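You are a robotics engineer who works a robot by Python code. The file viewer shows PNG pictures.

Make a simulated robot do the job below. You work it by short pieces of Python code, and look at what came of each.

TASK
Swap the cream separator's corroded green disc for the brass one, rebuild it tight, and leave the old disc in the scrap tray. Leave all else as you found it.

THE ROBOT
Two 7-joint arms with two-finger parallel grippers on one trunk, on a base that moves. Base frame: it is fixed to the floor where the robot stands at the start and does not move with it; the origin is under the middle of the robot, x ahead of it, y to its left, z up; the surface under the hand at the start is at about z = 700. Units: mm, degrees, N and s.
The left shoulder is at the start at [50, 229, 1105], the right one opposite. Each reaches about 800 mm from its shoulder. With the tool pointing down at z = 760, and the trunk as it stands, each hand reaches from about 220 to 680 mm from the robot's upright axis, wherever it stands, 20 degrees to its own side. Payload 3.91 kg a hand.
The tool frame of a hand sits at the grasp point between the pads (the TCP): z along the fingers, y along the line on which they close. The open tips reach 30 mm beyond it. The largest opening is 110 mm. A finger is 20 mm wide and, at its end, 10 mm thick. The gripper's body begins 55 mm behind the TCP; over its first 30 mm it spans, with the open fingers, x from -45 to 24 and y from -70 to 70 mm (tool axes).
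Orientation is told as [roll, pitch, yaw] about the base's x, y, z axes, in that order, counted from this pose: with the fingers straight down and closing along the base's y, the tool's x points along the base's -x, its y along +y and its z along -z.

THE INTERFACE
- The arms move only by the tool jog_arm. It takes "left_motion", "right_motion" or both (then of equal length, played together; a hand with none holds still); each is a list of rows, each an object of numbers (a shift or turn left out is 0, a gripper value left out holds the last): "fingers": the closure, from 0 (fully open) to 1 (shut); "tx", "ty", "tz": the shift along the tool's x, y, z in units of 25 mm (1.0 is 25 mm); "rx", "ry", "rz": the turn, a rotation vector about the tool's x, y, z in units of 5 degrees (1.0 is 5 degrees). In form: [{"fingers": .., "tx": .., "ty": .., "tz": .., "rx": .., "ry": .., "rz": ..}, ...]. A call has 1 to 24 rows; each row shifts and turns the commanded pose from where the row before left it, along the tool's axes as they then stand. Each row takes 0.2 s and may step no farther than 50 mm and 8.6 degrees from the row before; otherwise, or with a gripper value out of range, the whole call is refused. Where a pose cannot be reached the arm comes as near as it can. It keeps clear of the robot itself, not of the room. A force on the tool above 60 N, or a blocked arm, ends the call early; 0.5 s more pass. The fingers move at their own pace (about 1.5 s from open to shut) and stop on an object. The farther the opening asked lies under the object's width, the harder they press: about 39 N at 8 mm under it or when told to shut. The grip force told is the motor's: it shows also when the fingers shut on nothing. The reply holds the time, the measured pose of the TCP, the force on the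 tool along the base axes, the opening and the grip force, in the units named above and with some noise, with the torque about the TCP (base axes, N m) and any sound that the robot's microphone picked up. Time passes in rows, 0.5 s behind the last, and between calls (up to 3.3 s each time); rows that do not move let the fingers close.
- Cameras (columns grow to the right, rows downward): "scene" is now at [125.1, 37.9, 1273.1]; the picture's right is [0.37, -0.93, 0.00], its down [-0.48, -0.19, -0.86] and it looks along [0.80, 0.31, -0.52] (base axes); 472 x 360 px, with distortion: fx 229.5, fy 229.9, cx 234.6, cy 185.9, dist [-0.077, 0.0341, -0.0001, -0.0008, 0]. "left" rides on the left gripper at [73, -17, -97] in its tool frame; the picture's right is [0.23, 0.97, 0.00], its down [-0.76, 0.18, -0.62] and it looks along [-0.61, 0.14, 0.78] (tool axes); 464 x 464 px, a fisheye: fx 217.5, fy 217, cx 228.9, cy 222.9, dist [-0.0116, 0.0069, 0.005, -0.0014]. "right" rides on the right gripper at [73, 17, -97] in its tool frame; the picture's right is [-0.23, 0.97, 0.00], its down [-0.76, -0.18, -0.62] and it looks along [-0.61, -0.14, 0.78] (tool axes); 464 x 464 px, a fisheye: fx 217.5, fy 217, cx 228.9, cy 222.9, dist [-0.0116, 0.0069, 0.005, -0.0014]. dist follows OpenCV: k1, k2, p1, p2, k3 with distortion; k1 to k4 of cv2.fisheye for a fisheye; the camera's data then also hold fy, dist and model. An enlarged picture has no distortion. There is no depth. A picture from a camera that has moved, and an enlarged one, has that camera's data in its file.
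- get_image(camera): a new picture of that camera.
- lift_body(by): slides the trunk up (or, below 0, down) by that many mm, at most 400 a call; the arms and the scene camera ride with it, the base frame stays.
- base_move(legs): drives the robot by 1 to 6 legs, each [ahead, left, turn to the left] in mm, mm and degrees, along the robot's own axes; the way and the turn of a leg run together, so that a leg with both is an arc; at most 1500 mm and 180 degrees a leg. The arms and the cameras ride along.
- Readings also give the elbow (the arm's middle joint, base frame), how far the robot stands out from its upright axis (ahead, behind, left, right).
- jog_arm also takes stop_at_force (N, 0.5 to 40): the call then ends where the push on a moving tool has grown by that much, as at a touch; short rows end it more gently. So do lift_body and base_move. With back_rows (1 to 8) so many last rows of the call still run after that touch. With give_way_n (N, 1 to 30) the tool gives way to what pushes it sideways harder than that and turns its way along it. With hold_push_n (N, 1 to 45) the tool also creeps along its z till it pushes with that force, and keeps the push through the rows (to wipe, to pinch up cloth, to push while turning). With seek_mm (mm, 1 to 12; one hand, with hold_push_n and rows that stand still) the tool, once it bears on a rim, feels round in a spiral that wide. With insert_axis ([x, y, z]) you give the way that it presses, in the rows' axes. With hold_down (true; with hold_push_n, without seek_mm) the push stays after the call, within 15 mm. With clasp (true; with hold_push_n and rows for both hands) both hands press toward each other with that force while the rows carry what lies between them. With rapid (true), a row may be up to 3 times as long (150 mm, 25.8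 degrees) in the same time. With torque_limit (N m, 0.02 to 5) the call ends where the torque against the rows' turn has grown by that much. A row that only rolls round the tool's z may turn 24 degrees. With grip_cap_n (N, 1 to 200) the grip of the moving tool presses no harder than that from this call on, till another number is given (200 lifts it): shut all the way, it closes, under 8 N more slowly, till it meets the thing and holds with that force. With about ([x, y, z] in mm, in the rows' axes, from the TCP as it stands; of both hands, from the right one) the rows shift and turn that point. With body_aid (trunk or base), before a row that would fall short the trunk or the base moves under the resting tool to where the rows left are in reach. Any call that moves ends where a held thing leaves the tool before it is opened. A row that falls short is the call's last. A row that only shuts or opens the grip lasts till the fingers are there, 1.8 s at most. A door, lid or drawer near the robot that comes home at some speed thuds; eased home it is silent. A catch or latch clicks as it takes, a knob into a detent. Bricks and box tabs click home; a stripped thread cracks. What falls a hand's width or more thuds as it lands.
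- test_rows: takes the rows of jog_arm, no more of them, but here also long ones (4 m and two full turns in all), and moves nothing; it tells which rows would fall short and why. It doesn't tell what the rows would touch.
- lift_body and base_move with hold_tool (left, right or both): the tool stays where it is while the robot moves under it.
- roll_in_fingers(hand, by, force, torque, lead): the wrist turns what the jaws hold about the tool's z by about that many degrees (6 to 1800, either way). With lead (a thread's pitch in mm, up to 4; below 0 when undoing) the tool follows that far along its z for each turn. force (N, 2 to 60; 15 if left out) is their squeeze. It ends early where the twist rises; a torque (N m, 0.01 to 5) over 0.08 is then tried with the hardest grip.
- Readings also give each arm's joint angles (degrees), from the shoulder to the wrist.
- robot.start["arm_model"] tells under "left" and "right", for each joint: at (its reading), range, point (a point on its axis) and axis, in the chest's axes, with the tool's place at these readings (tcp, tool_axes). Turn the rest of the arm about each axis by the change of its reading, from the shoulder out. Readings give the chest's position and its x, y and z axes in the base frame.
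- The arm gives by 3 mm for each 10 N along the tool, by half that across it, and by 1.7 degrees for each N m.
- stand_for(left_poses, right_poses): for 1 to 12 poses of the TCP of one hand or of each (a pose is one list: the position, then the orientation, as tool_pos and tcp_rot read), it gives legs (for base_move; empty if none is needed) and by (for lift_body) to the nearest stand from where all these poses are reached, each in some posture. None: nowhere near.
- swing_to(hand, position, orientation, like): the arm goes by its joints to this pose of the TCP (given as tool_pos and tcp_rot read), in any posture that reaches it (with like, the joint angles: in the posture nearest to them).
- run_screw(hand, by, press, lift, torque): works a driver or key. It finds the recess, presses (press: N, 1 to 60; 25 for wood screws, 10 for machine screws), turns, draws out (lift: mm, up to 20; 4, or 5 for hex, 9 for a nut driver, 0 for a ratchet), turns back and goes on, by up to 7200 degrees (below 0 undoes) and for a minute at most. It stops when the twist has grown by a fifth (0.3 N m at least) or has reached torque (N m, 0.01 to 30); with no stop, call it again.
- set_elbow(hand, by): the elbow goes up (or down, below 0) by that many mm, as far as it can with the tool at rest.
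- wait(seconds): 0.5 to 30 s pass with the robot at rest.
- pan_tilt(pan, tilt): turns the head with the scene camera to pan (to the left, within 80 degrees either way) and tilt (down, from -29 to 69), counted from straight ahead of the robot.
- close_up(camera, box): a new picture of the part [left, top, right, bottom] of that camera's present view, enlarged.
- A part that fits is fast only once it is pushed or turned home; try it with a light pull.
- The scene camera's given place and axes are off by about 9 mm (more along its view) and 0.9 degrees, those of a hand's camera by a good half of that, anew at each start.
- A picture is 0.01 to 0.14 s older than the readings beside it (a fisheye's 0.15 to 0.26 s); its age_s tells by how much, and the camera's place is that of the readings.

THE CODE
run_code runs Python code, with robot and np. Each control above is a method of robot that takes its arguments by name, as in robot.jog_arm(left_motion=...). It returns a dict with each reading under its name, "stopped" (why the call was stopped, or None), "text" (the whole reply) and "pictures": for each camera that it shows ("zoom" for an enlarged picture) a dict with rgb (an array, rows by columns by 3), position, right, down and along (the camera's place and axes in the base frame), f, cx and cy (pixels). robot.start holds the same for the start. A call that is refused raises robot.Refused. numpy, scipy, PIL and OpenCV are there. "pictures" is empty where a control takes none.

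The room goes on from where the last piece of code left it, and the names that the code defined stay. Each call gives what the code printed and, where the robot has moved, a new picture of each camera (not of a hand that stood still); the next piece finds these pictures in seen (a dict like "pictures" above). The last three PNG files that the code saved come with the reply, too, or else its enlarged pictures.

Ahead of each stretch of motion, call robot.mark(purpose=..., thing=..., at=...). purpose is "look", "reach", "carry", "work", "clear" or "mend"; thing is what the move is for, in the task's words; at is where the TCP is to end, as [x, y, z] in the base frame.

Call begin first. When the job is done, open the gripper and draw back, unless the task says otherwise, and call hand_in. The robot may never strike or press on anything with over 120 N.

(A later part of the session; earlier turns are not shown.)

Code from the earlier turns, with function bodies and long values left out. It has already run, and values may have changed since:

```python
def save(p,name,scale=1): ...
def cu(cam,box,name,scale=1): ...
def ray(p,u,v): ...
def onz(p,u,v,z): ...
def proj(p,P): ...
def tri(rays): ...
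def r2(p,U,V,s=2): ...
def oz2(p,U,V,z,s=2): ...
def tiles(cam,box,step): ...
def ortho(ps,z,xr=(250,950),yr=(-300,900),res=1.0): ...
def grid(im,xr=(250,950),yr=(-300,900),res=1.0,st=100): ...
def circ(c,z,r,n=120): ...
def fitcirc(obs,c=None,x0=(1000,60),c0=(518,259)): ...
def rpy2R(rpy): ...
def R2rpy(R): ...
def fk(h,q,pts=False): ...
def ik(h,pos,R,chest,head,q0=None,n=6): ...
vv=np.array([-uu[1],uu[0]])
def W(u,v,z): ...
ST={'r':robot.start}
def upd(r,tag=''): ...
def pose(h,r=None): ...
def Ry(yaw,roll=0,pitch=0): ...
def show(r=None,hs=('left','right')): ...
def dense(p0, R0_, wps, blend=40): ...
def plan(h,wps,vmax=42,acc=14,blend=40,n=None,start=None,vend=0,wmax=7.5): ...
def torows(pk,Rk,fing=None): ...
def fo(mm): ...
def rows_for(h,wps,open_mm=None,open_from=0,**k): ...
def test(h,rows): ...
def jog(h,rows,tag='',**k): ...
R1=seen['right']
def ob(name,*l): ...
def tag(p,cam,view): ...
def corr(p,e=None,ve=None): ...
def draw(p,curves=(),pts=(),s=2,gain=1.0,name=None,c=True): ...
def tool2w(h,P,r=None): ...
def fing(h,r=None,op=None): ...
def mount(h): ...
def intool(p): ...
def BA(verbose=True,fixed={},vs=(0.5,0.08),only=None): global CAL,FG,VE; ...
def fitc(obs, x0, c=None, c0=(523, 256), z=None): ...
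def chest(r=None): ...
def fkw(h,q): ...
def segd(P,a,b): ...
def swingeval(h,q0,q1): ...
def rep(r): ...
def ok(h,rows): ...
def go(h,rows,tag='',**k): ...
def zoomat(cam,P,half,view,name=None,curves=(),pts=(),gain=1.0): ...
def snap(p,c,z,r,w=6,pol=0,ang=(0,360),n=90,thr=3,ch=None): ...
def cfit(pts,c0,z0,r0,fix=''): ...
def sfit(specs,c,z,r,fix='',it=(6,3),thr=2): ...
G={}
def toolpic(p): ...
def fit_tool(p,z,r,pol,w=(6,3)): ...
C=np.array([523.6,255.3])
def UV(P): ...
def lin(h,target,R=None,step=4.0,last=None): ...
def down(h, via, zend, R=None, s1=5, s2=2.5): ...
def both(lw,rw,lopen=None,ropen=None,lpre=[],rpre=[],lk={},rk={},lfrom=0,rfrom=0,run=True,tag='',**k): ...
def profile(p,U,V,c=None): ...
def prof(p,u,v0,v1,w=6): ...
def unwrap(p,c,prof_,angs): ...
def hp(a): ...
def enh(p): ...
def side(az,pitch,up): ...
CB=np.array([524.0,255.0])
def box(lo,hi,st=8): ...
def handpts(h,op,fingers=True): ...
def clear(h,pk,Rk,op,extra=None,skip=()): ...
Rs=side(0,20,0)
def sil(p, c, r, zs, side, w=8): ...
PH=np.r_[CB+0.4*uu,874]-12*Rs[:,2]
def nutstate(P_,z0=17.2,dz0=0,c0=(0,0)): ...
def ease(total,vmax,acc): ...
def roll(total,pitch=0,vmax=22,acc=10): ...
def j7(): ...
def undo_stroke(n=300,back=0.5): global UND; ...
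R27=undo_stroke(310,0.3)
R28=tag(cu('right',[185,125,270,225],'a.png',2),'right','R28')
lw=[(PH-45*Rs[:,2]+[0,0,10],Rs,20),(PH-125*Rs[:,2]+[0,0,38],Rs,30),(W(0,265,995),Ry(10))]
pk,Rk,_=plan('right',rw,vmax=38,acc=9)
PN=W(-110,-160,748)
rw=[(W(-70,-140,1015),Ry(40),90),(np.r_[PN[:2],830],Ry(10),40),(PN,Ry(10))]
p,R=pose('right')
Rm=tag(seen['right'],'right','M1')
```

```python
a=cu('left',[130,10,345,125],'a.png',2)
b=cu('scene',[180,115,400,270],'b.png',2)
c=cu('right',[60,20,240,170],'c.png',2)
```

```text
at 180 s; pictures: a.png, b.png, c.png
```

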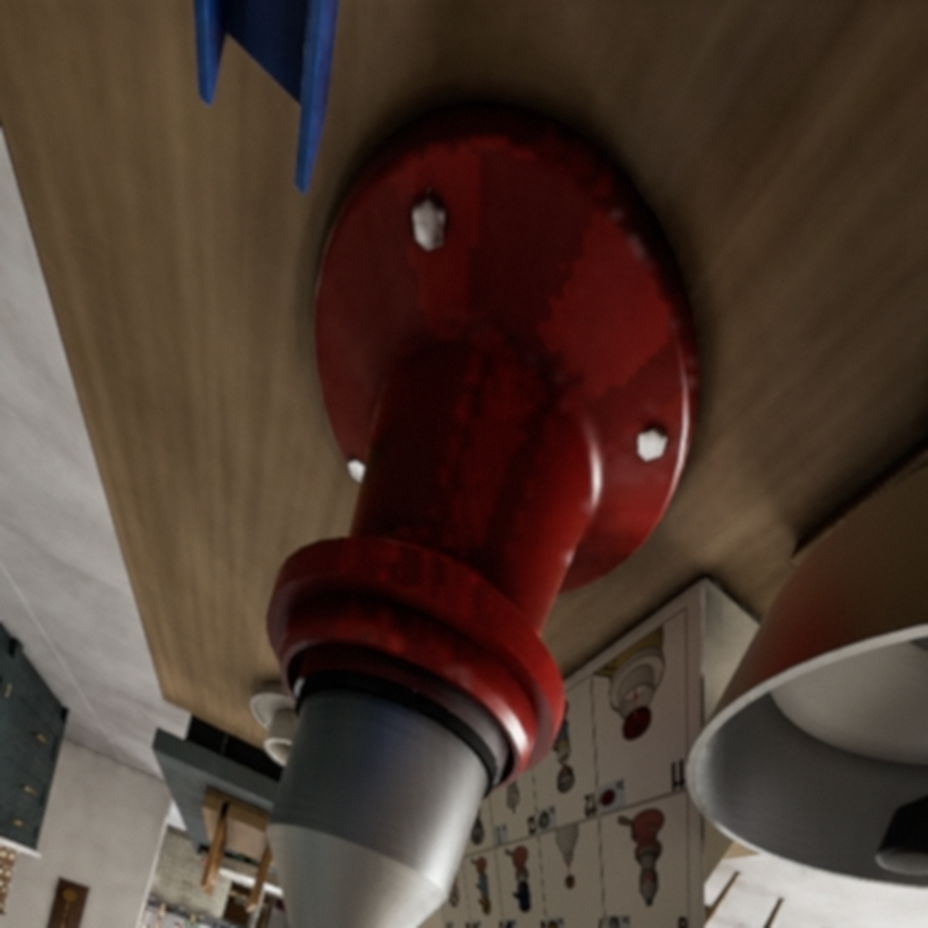

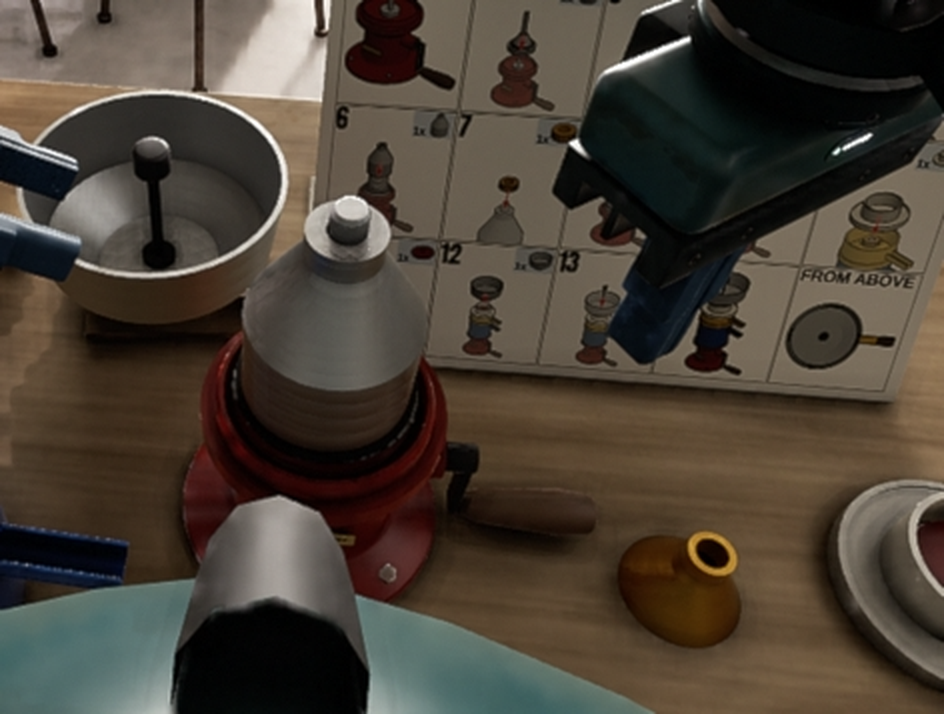

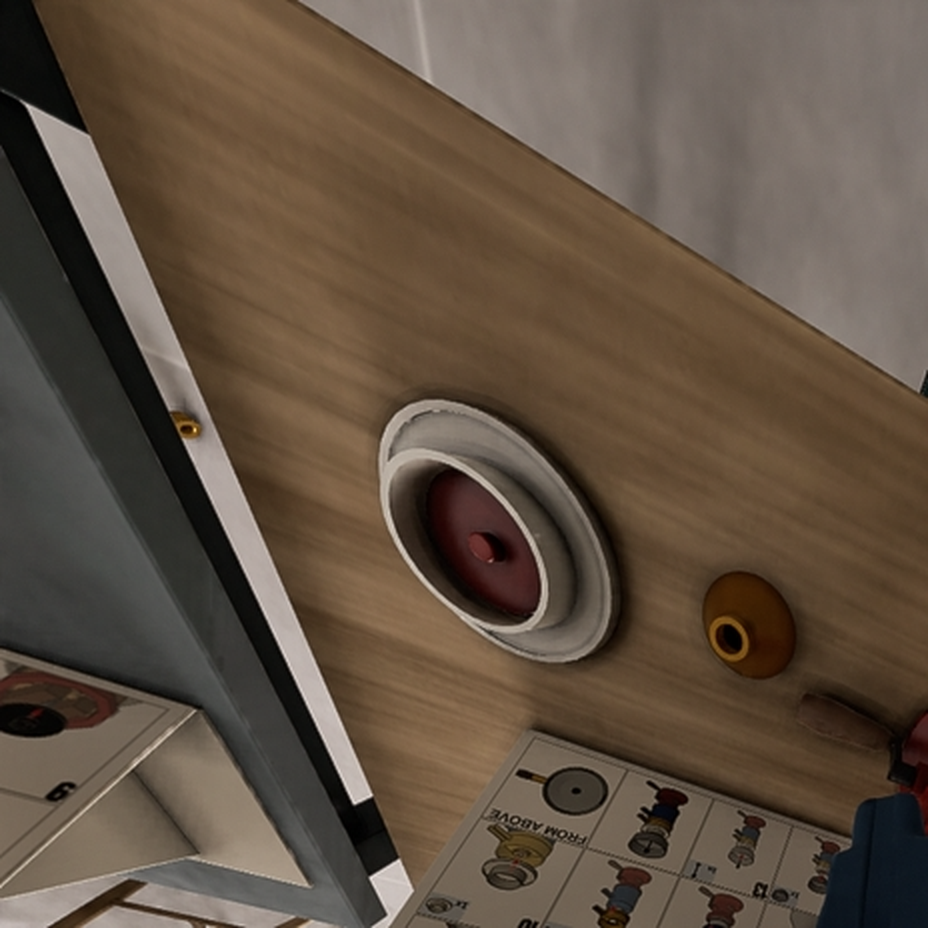

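```python
tag(c,'right','M1')
for z in (7,19): P=oz2(corr(c),188,427,z); print(P,UV(P))
print(proj(corr(Rm),P))
r=upd(robot.wait(seconds=2)); print(rep(r))
N1=zoomat('right',P,14,'M1','a.png',gain=1.2)
c2=tag(cu('right',[60,20,240,170],'b.png',2),'right','M1')
```

```text
[  950.8 -1072.9     7. ] [  190.1 -1382.2]
[  945.1 -1060.     19. ] [  186.7 -1368.5]
[[26.5 89.1]]
[]
at 182 s; pictures: scene, a.png, b.png
```

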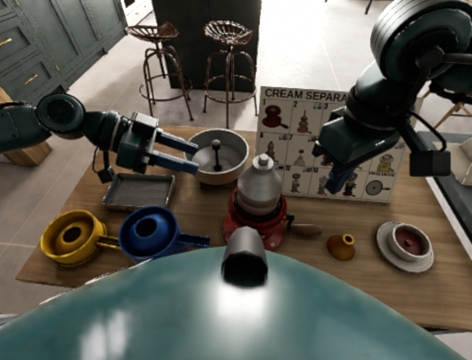

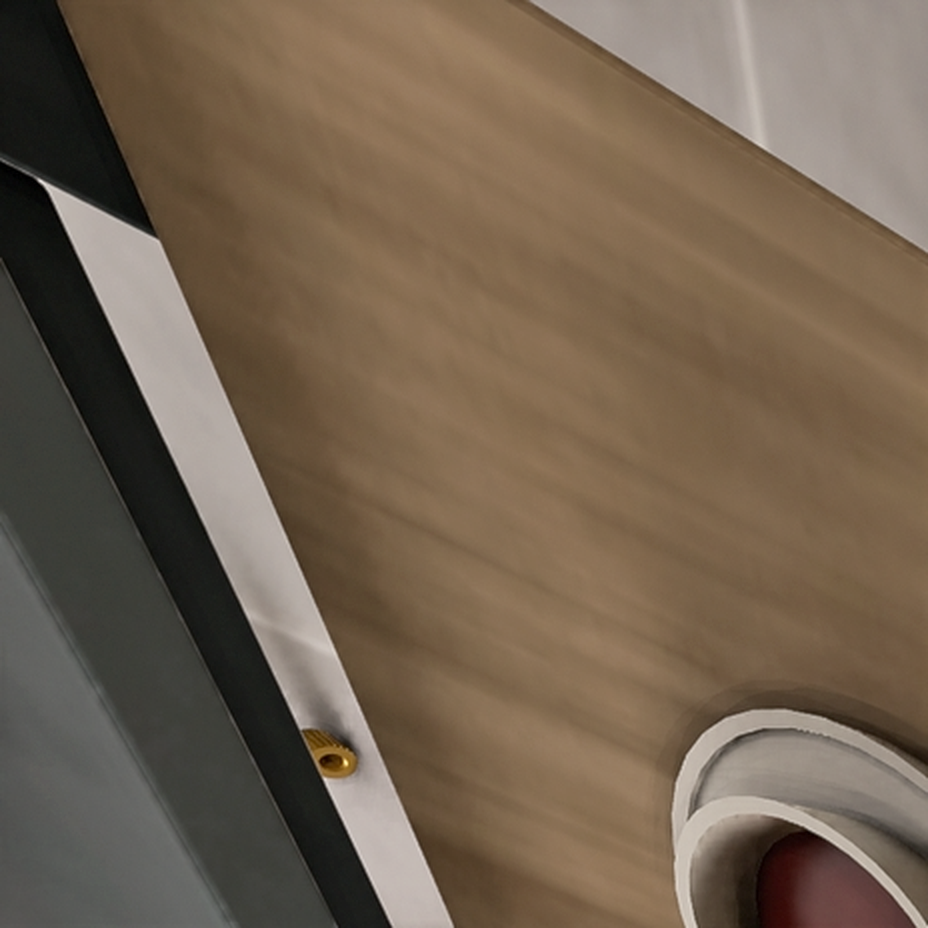

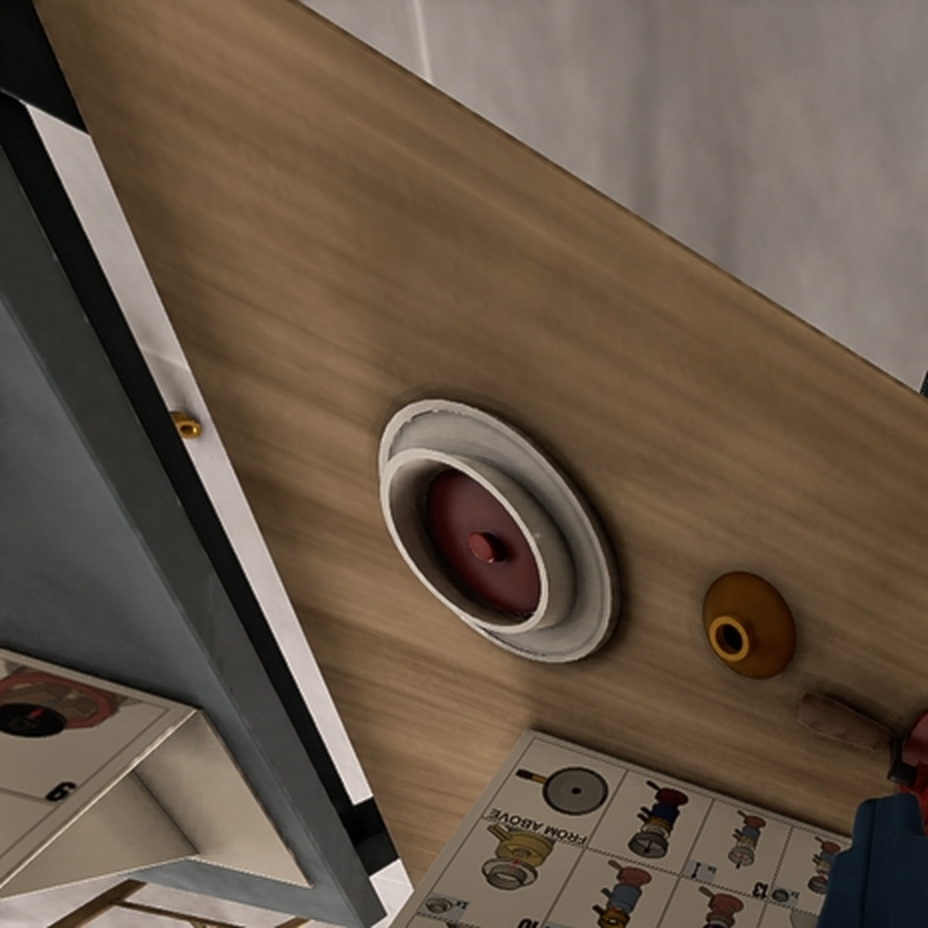

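```python
robot.mark(purpose='mend',thing='fallen bowl nut',at=[945,-1060,20])
r=upd(robot.pan_tilt(pan=-65,tilt=30),'look nut'); print(r['head pan, tilt'],r['trunk travel left (down, up)'],r['stands out'])
Sn=tag(robot.get_image(camera='scene')['pictures']['scene'],'scene','M2')
NUT=np.array([945,-1060,19.])
draw(Sn,pts=[NUT],name='a.png',s=3,gain=1.2);
save(grid(ortho([corr(tag(R1,'right','R1'))],700,xr=(200,1400),yr=(-1800,-100),res=1.5),xr=(200,1400),yr=(-1800,-100),res=1.5),'b.png')
```

```text
[-64.9, 30.0] [-333.0, 170.0] [449.0, 295.0, 577.0, 492.0]
at 183 s; pictures: scene, a.png, b.png
```

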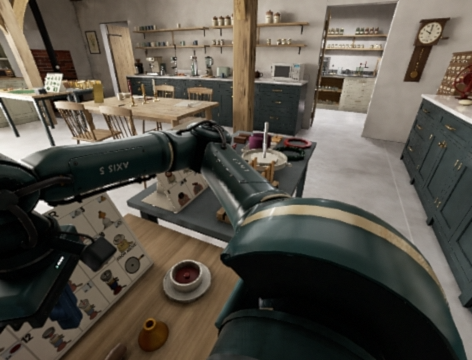

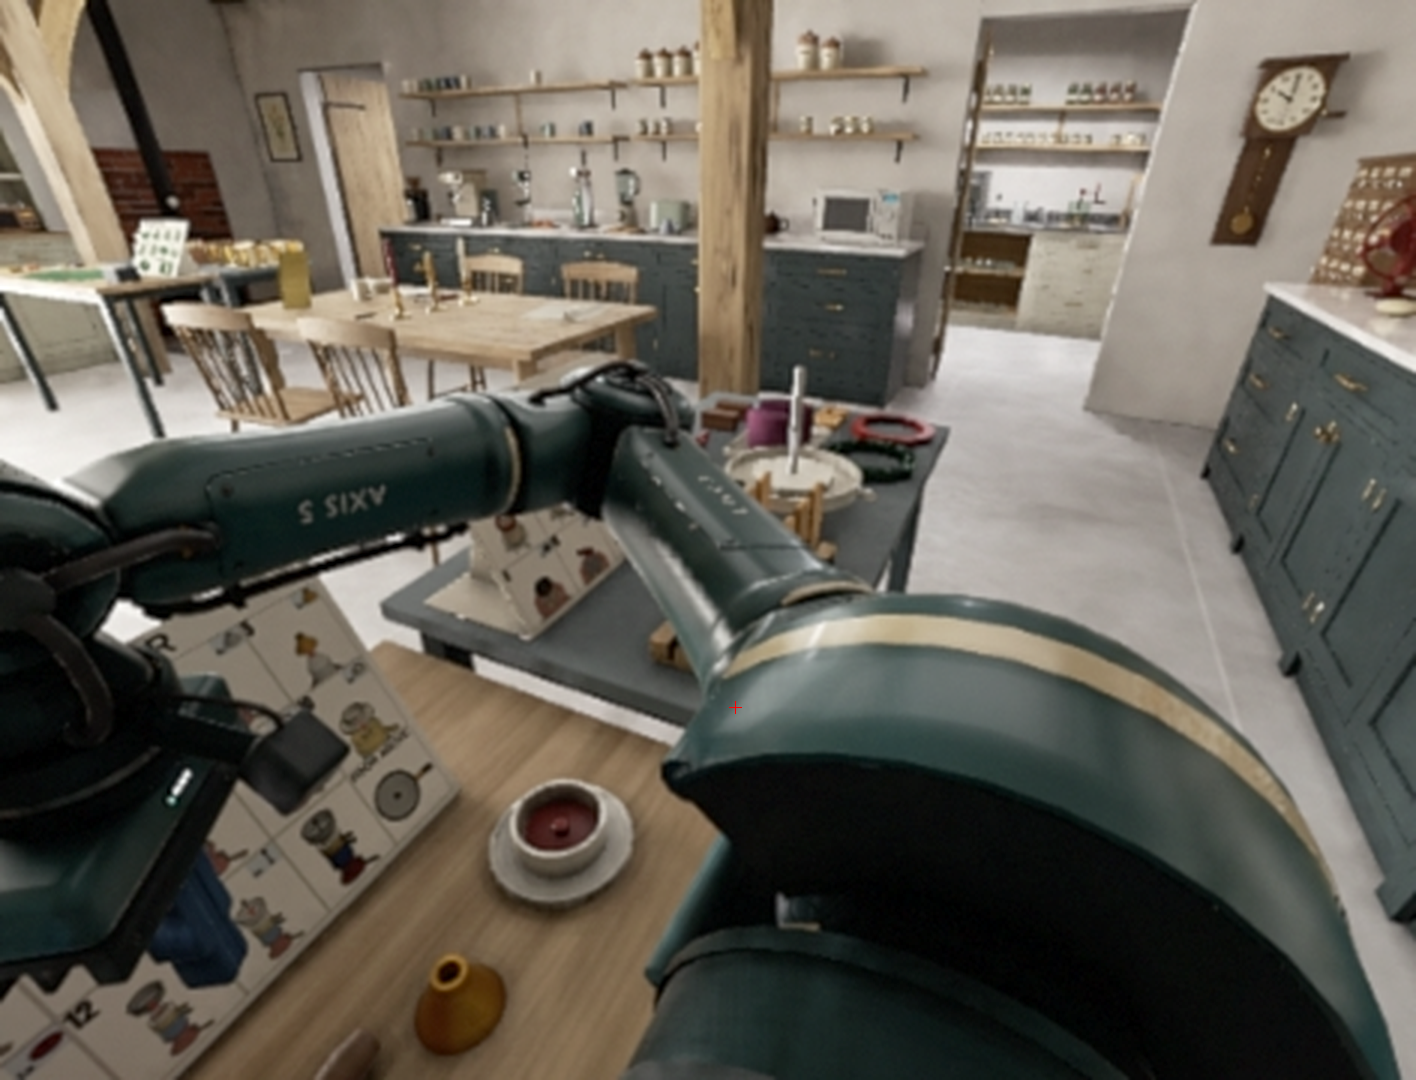

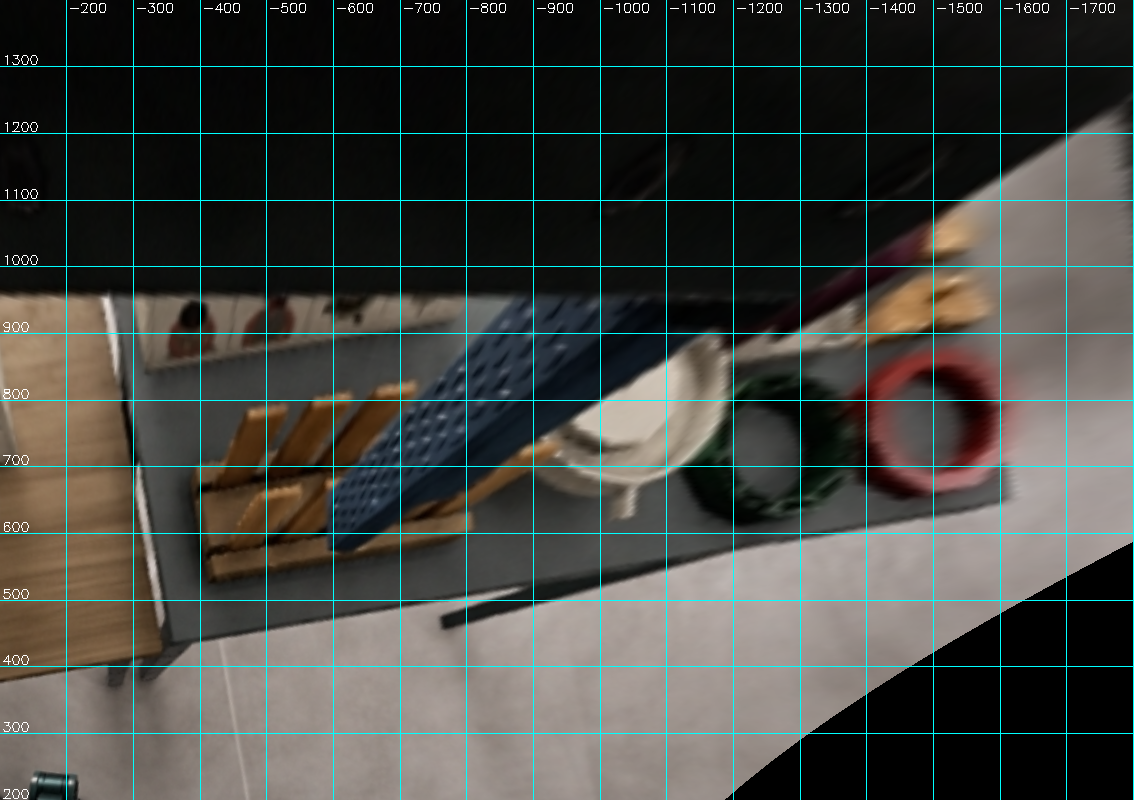

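```python
Sn_a=tag(cu('scene',[110,150,240,255],'a.png',2),'scene','M2')
Sn_b=tag(cu('scene',[215,110,335,205],'b.png',2),'scene','M2')
Rn=tag(cu('right',[8,150,70,290],'c.png',2),'right','M1')
```

```text
at 183 s; pictures: a.png, b.png, c.png
```

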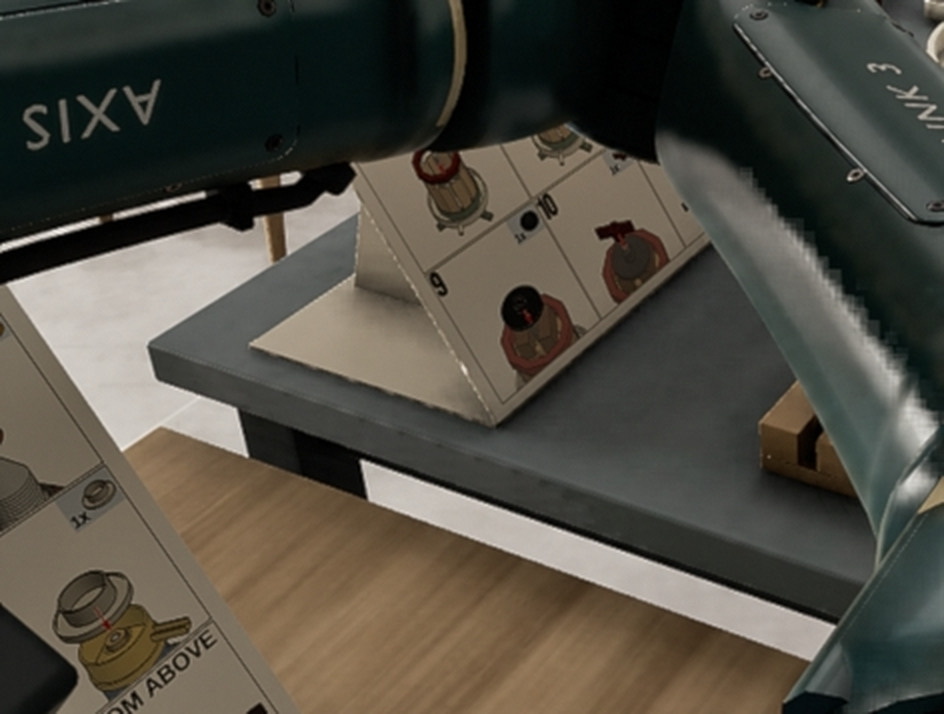

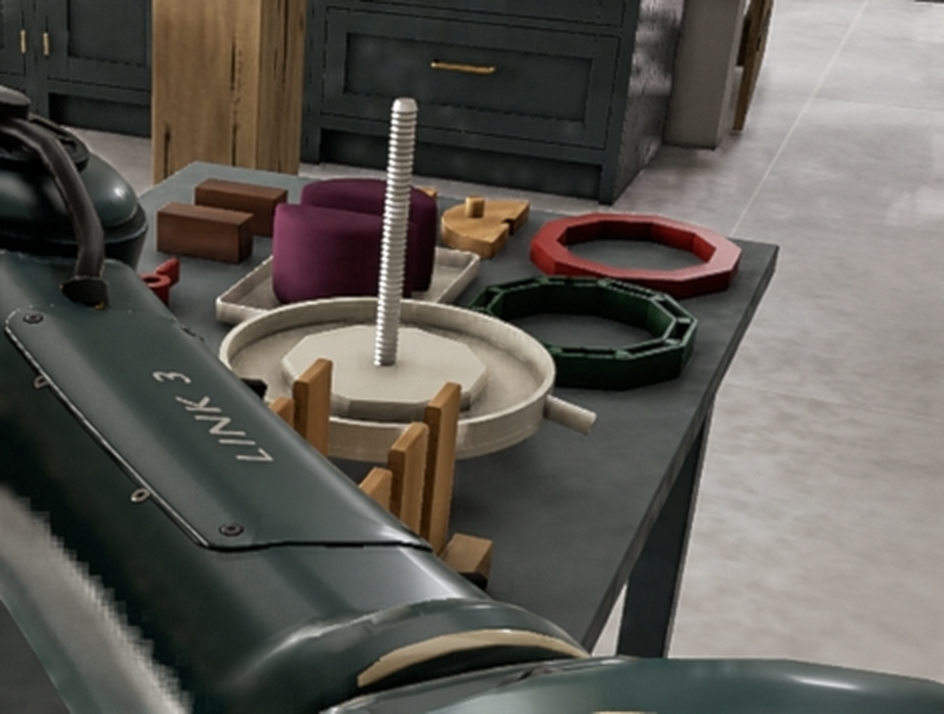

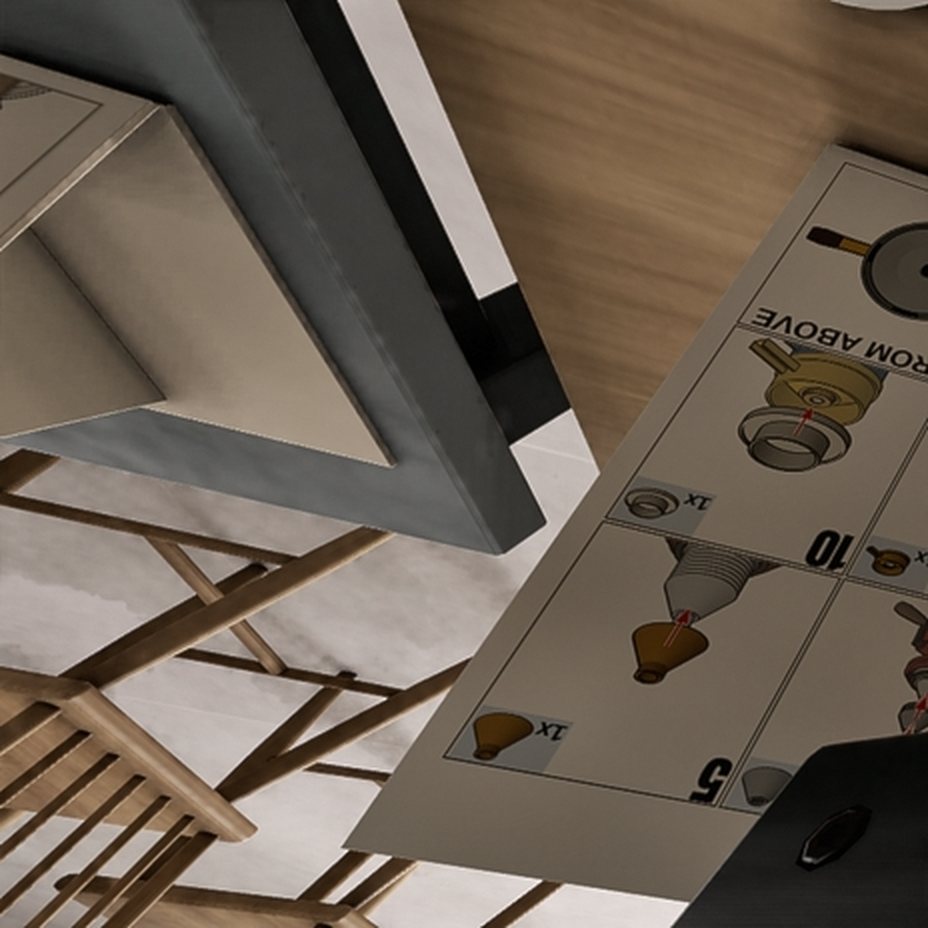

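```python
def UVZ(P): return np.r_[UV(P),P[2]]
P,e=tri([r2(corr(Sn_a),148,346),r2(corr(Rn),498,553)]); print('near-back top',UVZ(P),e); zt=P[2]
P,e=tri([r2(corr(Sn_a),156,379),r2(corr(Rn),546,522)]); print('near-back bottom',UVZ(P),e)
P,e=tri([r2(corr(Sn_a),497,425),r2(corr(Rn),172,105)]); print('card corner',UVZ(P),e)
for z in (700,zt):
    print(z,'far-front',UVZ(oz2(corr(Sn_b),779,245,z)),'far-back',UVZ(oz2(corr(Sn_b),195,162,z)),'front edge',UVZ(oz2(corr(Sn_b),582,650,z)),'near edge',UVZ(oz2(corr(Sn_a),860,582,z)),'back edge',UVZ(oz2(corr(Sn_a),350,218,z)))
print('nut',UVZ(oz2(corr(N1),335,762,19.5)))
# reach at floor
for pitch in (0,-10,-20,-30):
  for dx in (100,200,250,300,350):
    p=chest(); pos=[p[0]+50+dx,p[1]-229,45]
    try:
        s=robot.stand_for(right_poses=[[*map(float,pos),0,pitch,0]])
        print(pitch,dx,rep(s))
    except Exception as e: print(e)
```

```text
near-back top [ 388.6 -560.8  776.5] [1.3, 1.3]
near-back bottom [ 396.9 -566.1  746. ] [1.7, 1.7]
card corner [ 162.6 -601.6  763.5] [0.3, 0.3]
700 far-front [ -186.9 -1904.    700. ] far-back [  498.3 -1905.5   700. ] front edge [ -186.9 -1013.5   700. ] near edge [ -52.5 -637.4  700. ] back edge [ 500.6 -839.6  700. ]
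776.5263125040389 far-front [ -206.4 -1665.7   776.5] far-back [  390.6 -1667.1   776.5] front edge [-206.4 -889.9  776.5] near edge [ -89.3 -562.1  776.5] back edge [ 392.6 -738.3  776.5]
nut [  190.  -1368.7    19.5]
0 100 ['legs: None', 'by: None']
0 200 ['legs: None', 'by: None']
0 250 ['legs: None', 'by: None']
0 300 ['legs: None', 'by: None']
0 350 ['legs: None', 'by: None']
-10 100 ['legs: None', 'by: None']
-10 200 ['legs: None', 'by: None']
-10 250 ['legs: None', 'by: None']
-10 300 ['legs: None', 'by: None']
-10 350 ['legs: None', 'by: None']
-20 100 ['legs: None', 'by: None']
-20 200 ['legs: None', 'by: None']
-20 250 ['legs: None', 'by: None']
-20 300 ['legs: None', 'by: None']
-20 350 ['legs: None', 'by: None']
-30 100 ['legs: None', 'by: None']
-30 200 ['legs: None', 'by: None']
-30 250 ['legs: None', 'by: None']
-30 300 ['legs: None', 'by: None']
-30 350 ['legs: None', 'by: None']
at 183 s; pictures: scene
```

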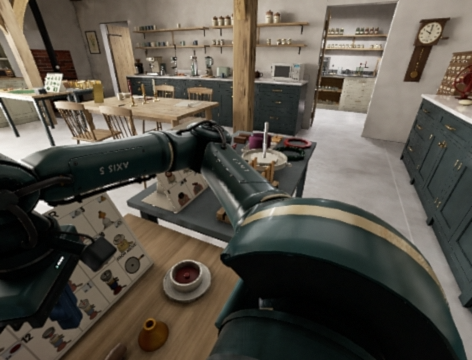

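```python
p=chest()
for z in (300,200,150,100,70,45):
    for (pos,ori) in [([-400,-400,z],[0,0,0]),([-400,-400,z],[0,-20,0]),([-400,-400,z],[-20,0,0]),([-400,-400,z],[0,20,0])]:
        s=robot.stand_for(right_poses=[[*map(float,pos),*ori]])
        print(z,ori,rep(s))
```

```text
300 [0, 0, 0] ['legs: [[-375.0, -75.0, 0.0]]', 'by: -300.0']
300 [0, -20, 0] ['legs: [[-450.0, -75.0, 0.0]]', 'by: -300.0']
300 [-20, 0, 0] ['legs: [[-375.0, -75.0, 0.0]]', 'by: -300.0']
300 [0, 20, 0] ['legs: [[-300.0, -150.0, 0.0]]', 'by: -300.0']
200 [0, 0, 0] ['legs: [[-375.0, -225.0, 0.0], [0.0, 0.0, -15.0]]', 'by: -300.0']
200 [0, -20, 0] ['legs: [[-525.0, -150.0, 0.0], [0.0, 0.0, -15.0]]', 'by: -300.0']
200 [-20, 0, 0] ['legs: [[-450.0, -150.0, 0.0]]', 'by: -300.0']
200 [0, 20, 0] ['legs: [[-450.0, -150.0, 0.0]]', 'by: -300.0']
150 [0, 0, 0] ['legs: [[-525.0, -150.0, 0.0], [0.0, 0.0, -15.0]]', 'by: -300.0']
150 [0, -20, 0] ['legs: [[-525.0, -150.0, 0.0], [0.0, 0.0, -30.0]]', 'by: -300.0']
150 [-20, 0, 0] ['legs: [[-450.0, -150.0, 0.0], [0.0, 0.0, -30.0]]', 'by: -300.0']
150 [0, 20, 0] ['legs: [[-525.0, -150.0, 0.0]]', 'by: -300.0']
100 [0, 0, 0] ['legs: [[-525.0, -150.0, 0.0], [0.0, 0.0, -15.0]]', 'by: -300.0']
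100 [0, -20, 0] ['legs: [[-525.0, -150.0, 0.0], [0.0, 0.0, -30.0]]', 'by: -300.0']
100 [-20, 0, 0] ['legs: [[-450.0, -150.0, 0.0], [0.0, 0.0, -30.0]]', 'by: -300.0']
100 [0, 20, 0] ['legs: [[-525.0, -150.0, 0.0]]', 'by: -300.0']
70 [0, 0, 0] ['legs: [[-525.0, -150.0, 0.0], [0.0, 0.0, -15.0]]', 'by: -300.0']
70 [0, -20, 0] ['legs: None', 'by: None']
70 [-20, 0, 0] ['legs: [[-450.0, -150.0, 0.0], [0.0, 0.0, -30.0]]', 'by: -300.0']
70 [0, 20, 0] ['legs: [[-300.0, -300.0, 0.0], [0.0, 0.0, -60.0]]', 'by: -300.0']
45 [0, 0, 0] ['legs: None', 'by: None']
45 [0, -20, 0] ['legs: None', 'by: None']
45 [-20, 0, 0] ['legs: None', 'by: None']
45 [0, 20, 0] ['legs: None', 'by: None']
at 183 s; pictures: scene
```

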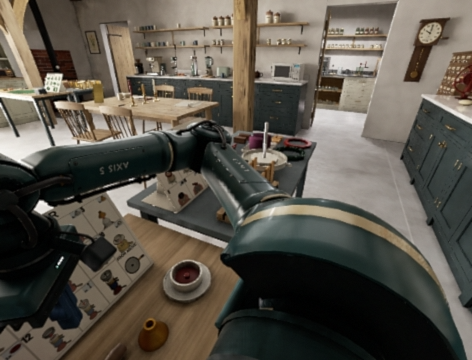

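```python
Sc=corr(Sn)
def s3(U,V,z=0): return UVZ(oz2(Sc,U,V,z,s=3))
for n,(U,V) in dict(cab1=(1203,475),cab2=(1236,552),cab3=(1285,675),cab4=(1385,905),farcab=(900,412),wall=(1090,408),dleg=(437,560)).items(): print(n,s3(U,V))
print('chair leg',UVZ(oz2(corr(Sn_a),278,260,0)))
o,d=r2(Sc,735,380,s=3); print('post ray',[UVZ(o+d*t) for t in(2000,2500,3000,3500)])
# apron (near side of the neighbour table)
def on_v(p,U,V,v):
    o,d=r2(corr(p),U,V); t=(v-UV(o)[1])/(d[:2]@vv); return UVZ(o+d*t)
for v in(-600,-620,-640,-660): print(v,'apron bottom',on_v(Sn_a,600,552,v),on_v(Rn,400,140,v))
print('leg',tri([r2(corr(Sn_a),360,460),r2(corr(Rn),479,300)]),UVZ(tri([r2(corr(Sn_a),360,460),r2(corr(Rn),479,300)])[0]))
print(nutstate(R27,z0=16.7,c0=(0.8,0.2))[:2],sfit([(intool(R28),0)],[0.8,0.2],16.7,9.4,fix='r',it=(8,4,3)))
Sn_c=tag(cu('scene',[40,10,330,150],'a.png',2),'scene','M2')
print(ST['r']['right_elbow'],ST['r']['left_elbow'],ST['r']['stands out'],ST['r']['robot x, y, heading'])
```

```text
cab1 [-1281.5 -3950.9     0. ]
cab2 [-1279.1 -3069.9     0. ]
cab3 [-1267.9 -2219.6     0. ]
cab4 [-1266.5 -1406.4     0. ]
farcab [  315.2 -4228.6     0. ]
wall [ -772.3 -4909.8     0. ]
dleg [ 1525.9 -1637.      0. ]
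chair leg [ 1495.  -1602.7     0. ]
post ray [array([  407.7, -1831.5,   767.2]), array([  594.2, -2276.3,   635.4]), array([  780.8, -2721. ,   503.5]), array([  967.3, -3165.8,   371.7])]
-600 apron bottom [  97.8 -600.   694.3] [ 197.  -600.   699.9]
-620 apron bottom [ 113.7 -620.   672.4] [ 210.9 -620.   682.7]
-640 apron bottom [ 129.6 -640.   650.5] [ 224.8 -640.   665.6]
-660 apron bottom [ 145.6 -660.   628.5] [ 238.7 -660.   648.4]
leg (array([ 934.7, -308.2,  674.4]), [2.3, 2.3]) [ 307.  -626.3  674.4]
Traceback (most recent call last):
  File "code80", line 11, in <module>
    print(nutstate(R27,z0=16.7,c0=(0.8,0.2))[:2],sfit([(intool(R28),0)],[0.8,0.2],16.7,9.4,fix='r',it=(8,4,3)))
          ~~~~~~~~^^^^^^^^^^^^^^^^^^^^^^^^^^
  File "code65", line 5, in nutstate
    x,i2=cfit(pts,b[:2],b[2]+dz0,7.2,fix='cr')
         ~~~~^^^^^^^^^^^^^^^^^^^^^^^^^^^^^^^^^
  File "code27", line 30, in cfit
    s=least_squares(res,x0,loss='cauchy',f_scale=0.3)
  File "code27", line 29, in res
    return np.r_[np.concatenate(out),(x-x0)*wt]
                 ~~~~~~~~~~~~~~^^^^^
ValueError: need at least one array to concatenate
at 183 s; pictures: none, as the robot has not moved
```

```python
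robot.mark(purpose='reach',thing='bowl hood',at=[524.4,255.5,978])
upd(robot.pan_tilt(pan=5,tilt=52),'head back')
lw=[(W(0,265,995),Ry(10))]
rw=[(W(-20,-60,1030),None,40),([524.2,255.6,1014],Ry(10))]
pk,Rk,_=plan('left',lw,vmax=38,acc=13); print(len(pk),clear('left',pk,Rk,50))
pk,Rk,_=plan('right',rw,vmax=30,acc=8); print(len(pk),clear('right',pk,Rk,54))
r=both(lw,rw,lopen=46,ropen=54,lk=dict(vmax=38,acc=13),rk=dict(vmax=30,acc=8),tag='to hood'); show()
R30=tag(cu('right',[180,120,275,215],'x.png'),'right','R30')
print('hole',sfit([(intool(R30),0,(100,260))],[0,0],54,18,it=(10,5,3),fix='z'))
draw(R30,[circ(CB,960,18),circ(CB,947,18),circ(CB,974,7.4)],name='a.png',gain=1.3);
S30=zoomat('scene',[C[0],C[1],955],34,'S30','b.png',[circ(CB,960,18),circ(CB,947,18),circ(CB,974,7.4)],gain=1.3)
```

```text
16 {}
12 {'neck': (11, 9)}
15 ['every row is in reach']
t 188.4 stopped: None
  left [476.8, 514.5, 996.6] [0.1, 0.0, 10.1] F [0.5, 0.1, -0.4] T [-0.04, -0.04, 0.0] open 45.9 g 0.2 q [104.2, 58.7, -93.2, 117.1, 100.5, -94.8, 58.9]
  right [525.2, 254.6, 1014.6] [-0.2, -0.2, 9.7] F [0.2, 0.3, 0.4] T [-0.01, 0.03, 0.03] open 54.0 g 0.1 q [98.7, 20.0, -83.6, 102.3, -80.2, 97.5, -96.5]
  chest [128.8, 211.0, 1115.2] ["left joints allow a turn about the tool's z of: [230.0, -110.0]", "right joints allow a turn about the tool's z of: [310.0, -70.0]"]
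hole (array([ 1.2,  0.4, 54. , 18.9]), 'n=88 med=0.01 in=1.00')
at 188 s; pictures: scene, right, left, x.png, a.png, b.png
```

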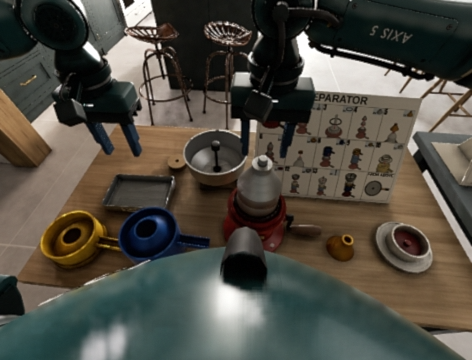

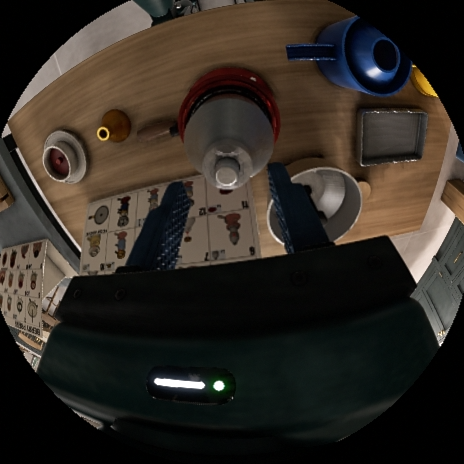

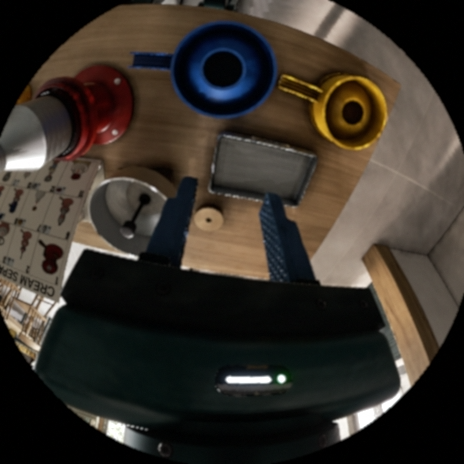

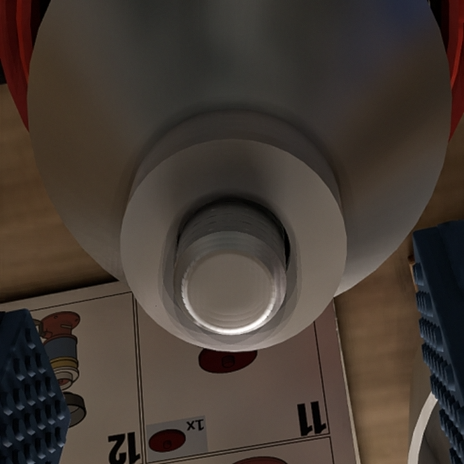

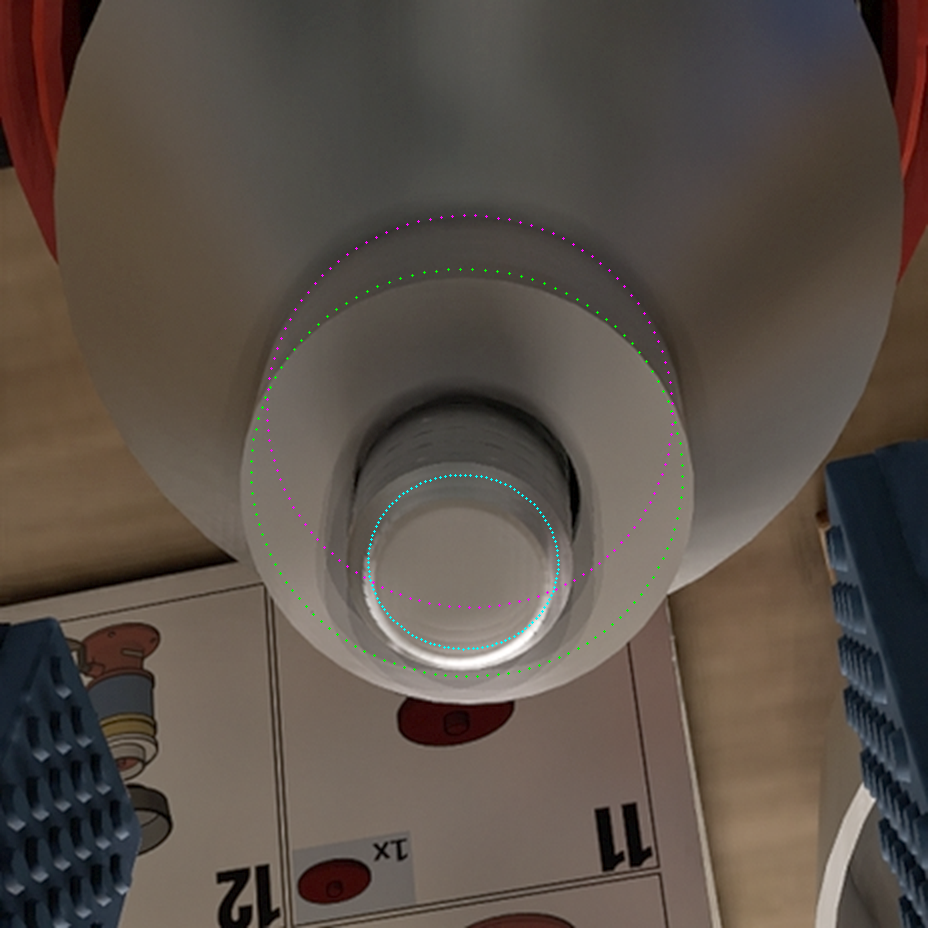

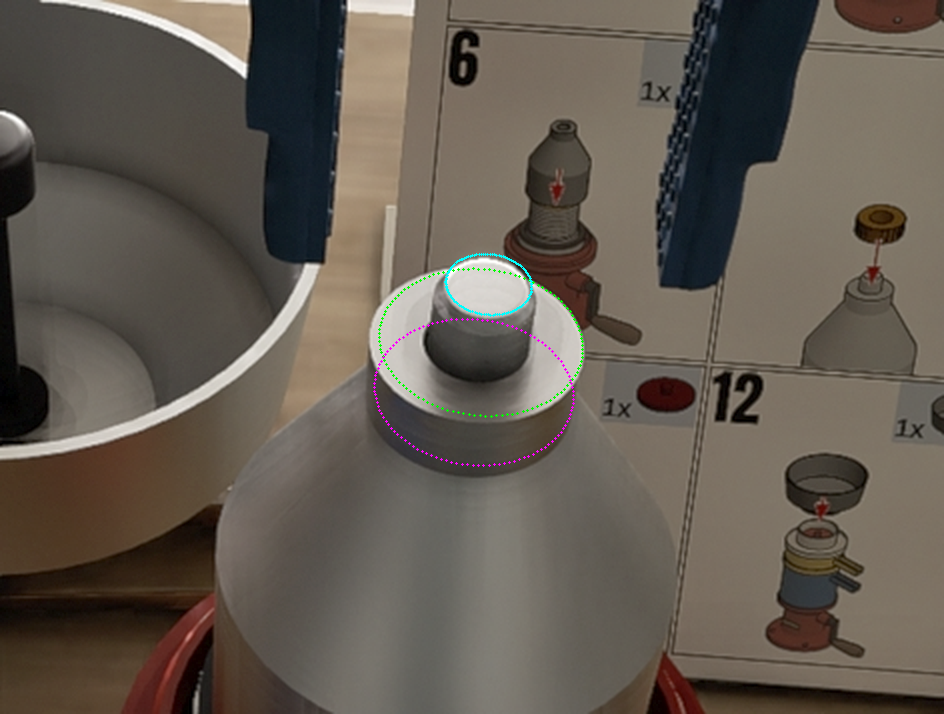

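```python
p,R=pose('right')
tgt=p+R@np.array([0.0,0.3,0]); tgt[2]=p[2]-37.7
r=go('right',rows_for('right',[(tgt,None)],vmax=14,acc=5,open_mm=48)+[{'fingers':1.0}],'hood grip',grip_cap_n=28); show(hs=['right']); G['hood']=pose('right')
R31=tag(cu('right',[185,140,270,225],'x.png'),'right','R31')
print(sfit([(intool(R31),0,(100,260))],[0.8,0.2],17,19,it=(10,5,3),fix='r'))
robot.mark(purpose='carry',thing='bowl hood',at=list(W(-112,-300,836)))
p,R=pose('right')
r=go('right',lin('right',p+[0,0,30],step=5),'hood up',stop_at_force=10); show(hs=['right'])
R32=tag(cu('right',[185,140,270,225],'a.png',2),'right','R32')
print(sfit([(intool(R32),0,(100,260))],[0.8,0.2],17,19,it=(10,5,3),fix='r'))
S32=zoomat('scene',[C[0],C[1],900],55,'S32','b.png',gain=1.3)
```

```text
t 191.0 stopped: None
  right [525.0, 256.0, 976.5] [-0.2, -0.3, 9.7] F [0.6, 0.0, 0.2] T [0.01, -0.02, 0.02] open 37.0 g 23.5 q [95.1, 20.4, -86.3, 104.0, -84.3, 94.3, -96.0]
  chest [128.7, 211.0, 1115.2] ["right joints allow a turn about the tool's z of: [270.0, -70.0]"]
(array([ 1.1,  0.1, 17.2, 19. ]), 'n=87 med=0.02 in=1.00')
t 192.6 stopped: None
  right [526.0, 256.6, 1006.9] [-0.2, -0.3, 9.7] F [-0.4, 0.3, -2.3] T [0.02, -0.02, -0.02] open 37.0 g 23.5 q [97.7, 20.0, -83.9, 102.7, -81.2, 97.0, -96.4]
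  chest [128.8, 211.0, 1115.2] ["right joints allow a turn about the tool's z of: [310.0, -70.0]"]
(array([ 1. ,  0.1, 17.3, 19. ]), 'n=88 med=0.02 in=1.00')
at 193 s; pictures: scene, right, x.png, a.png, b.png
```

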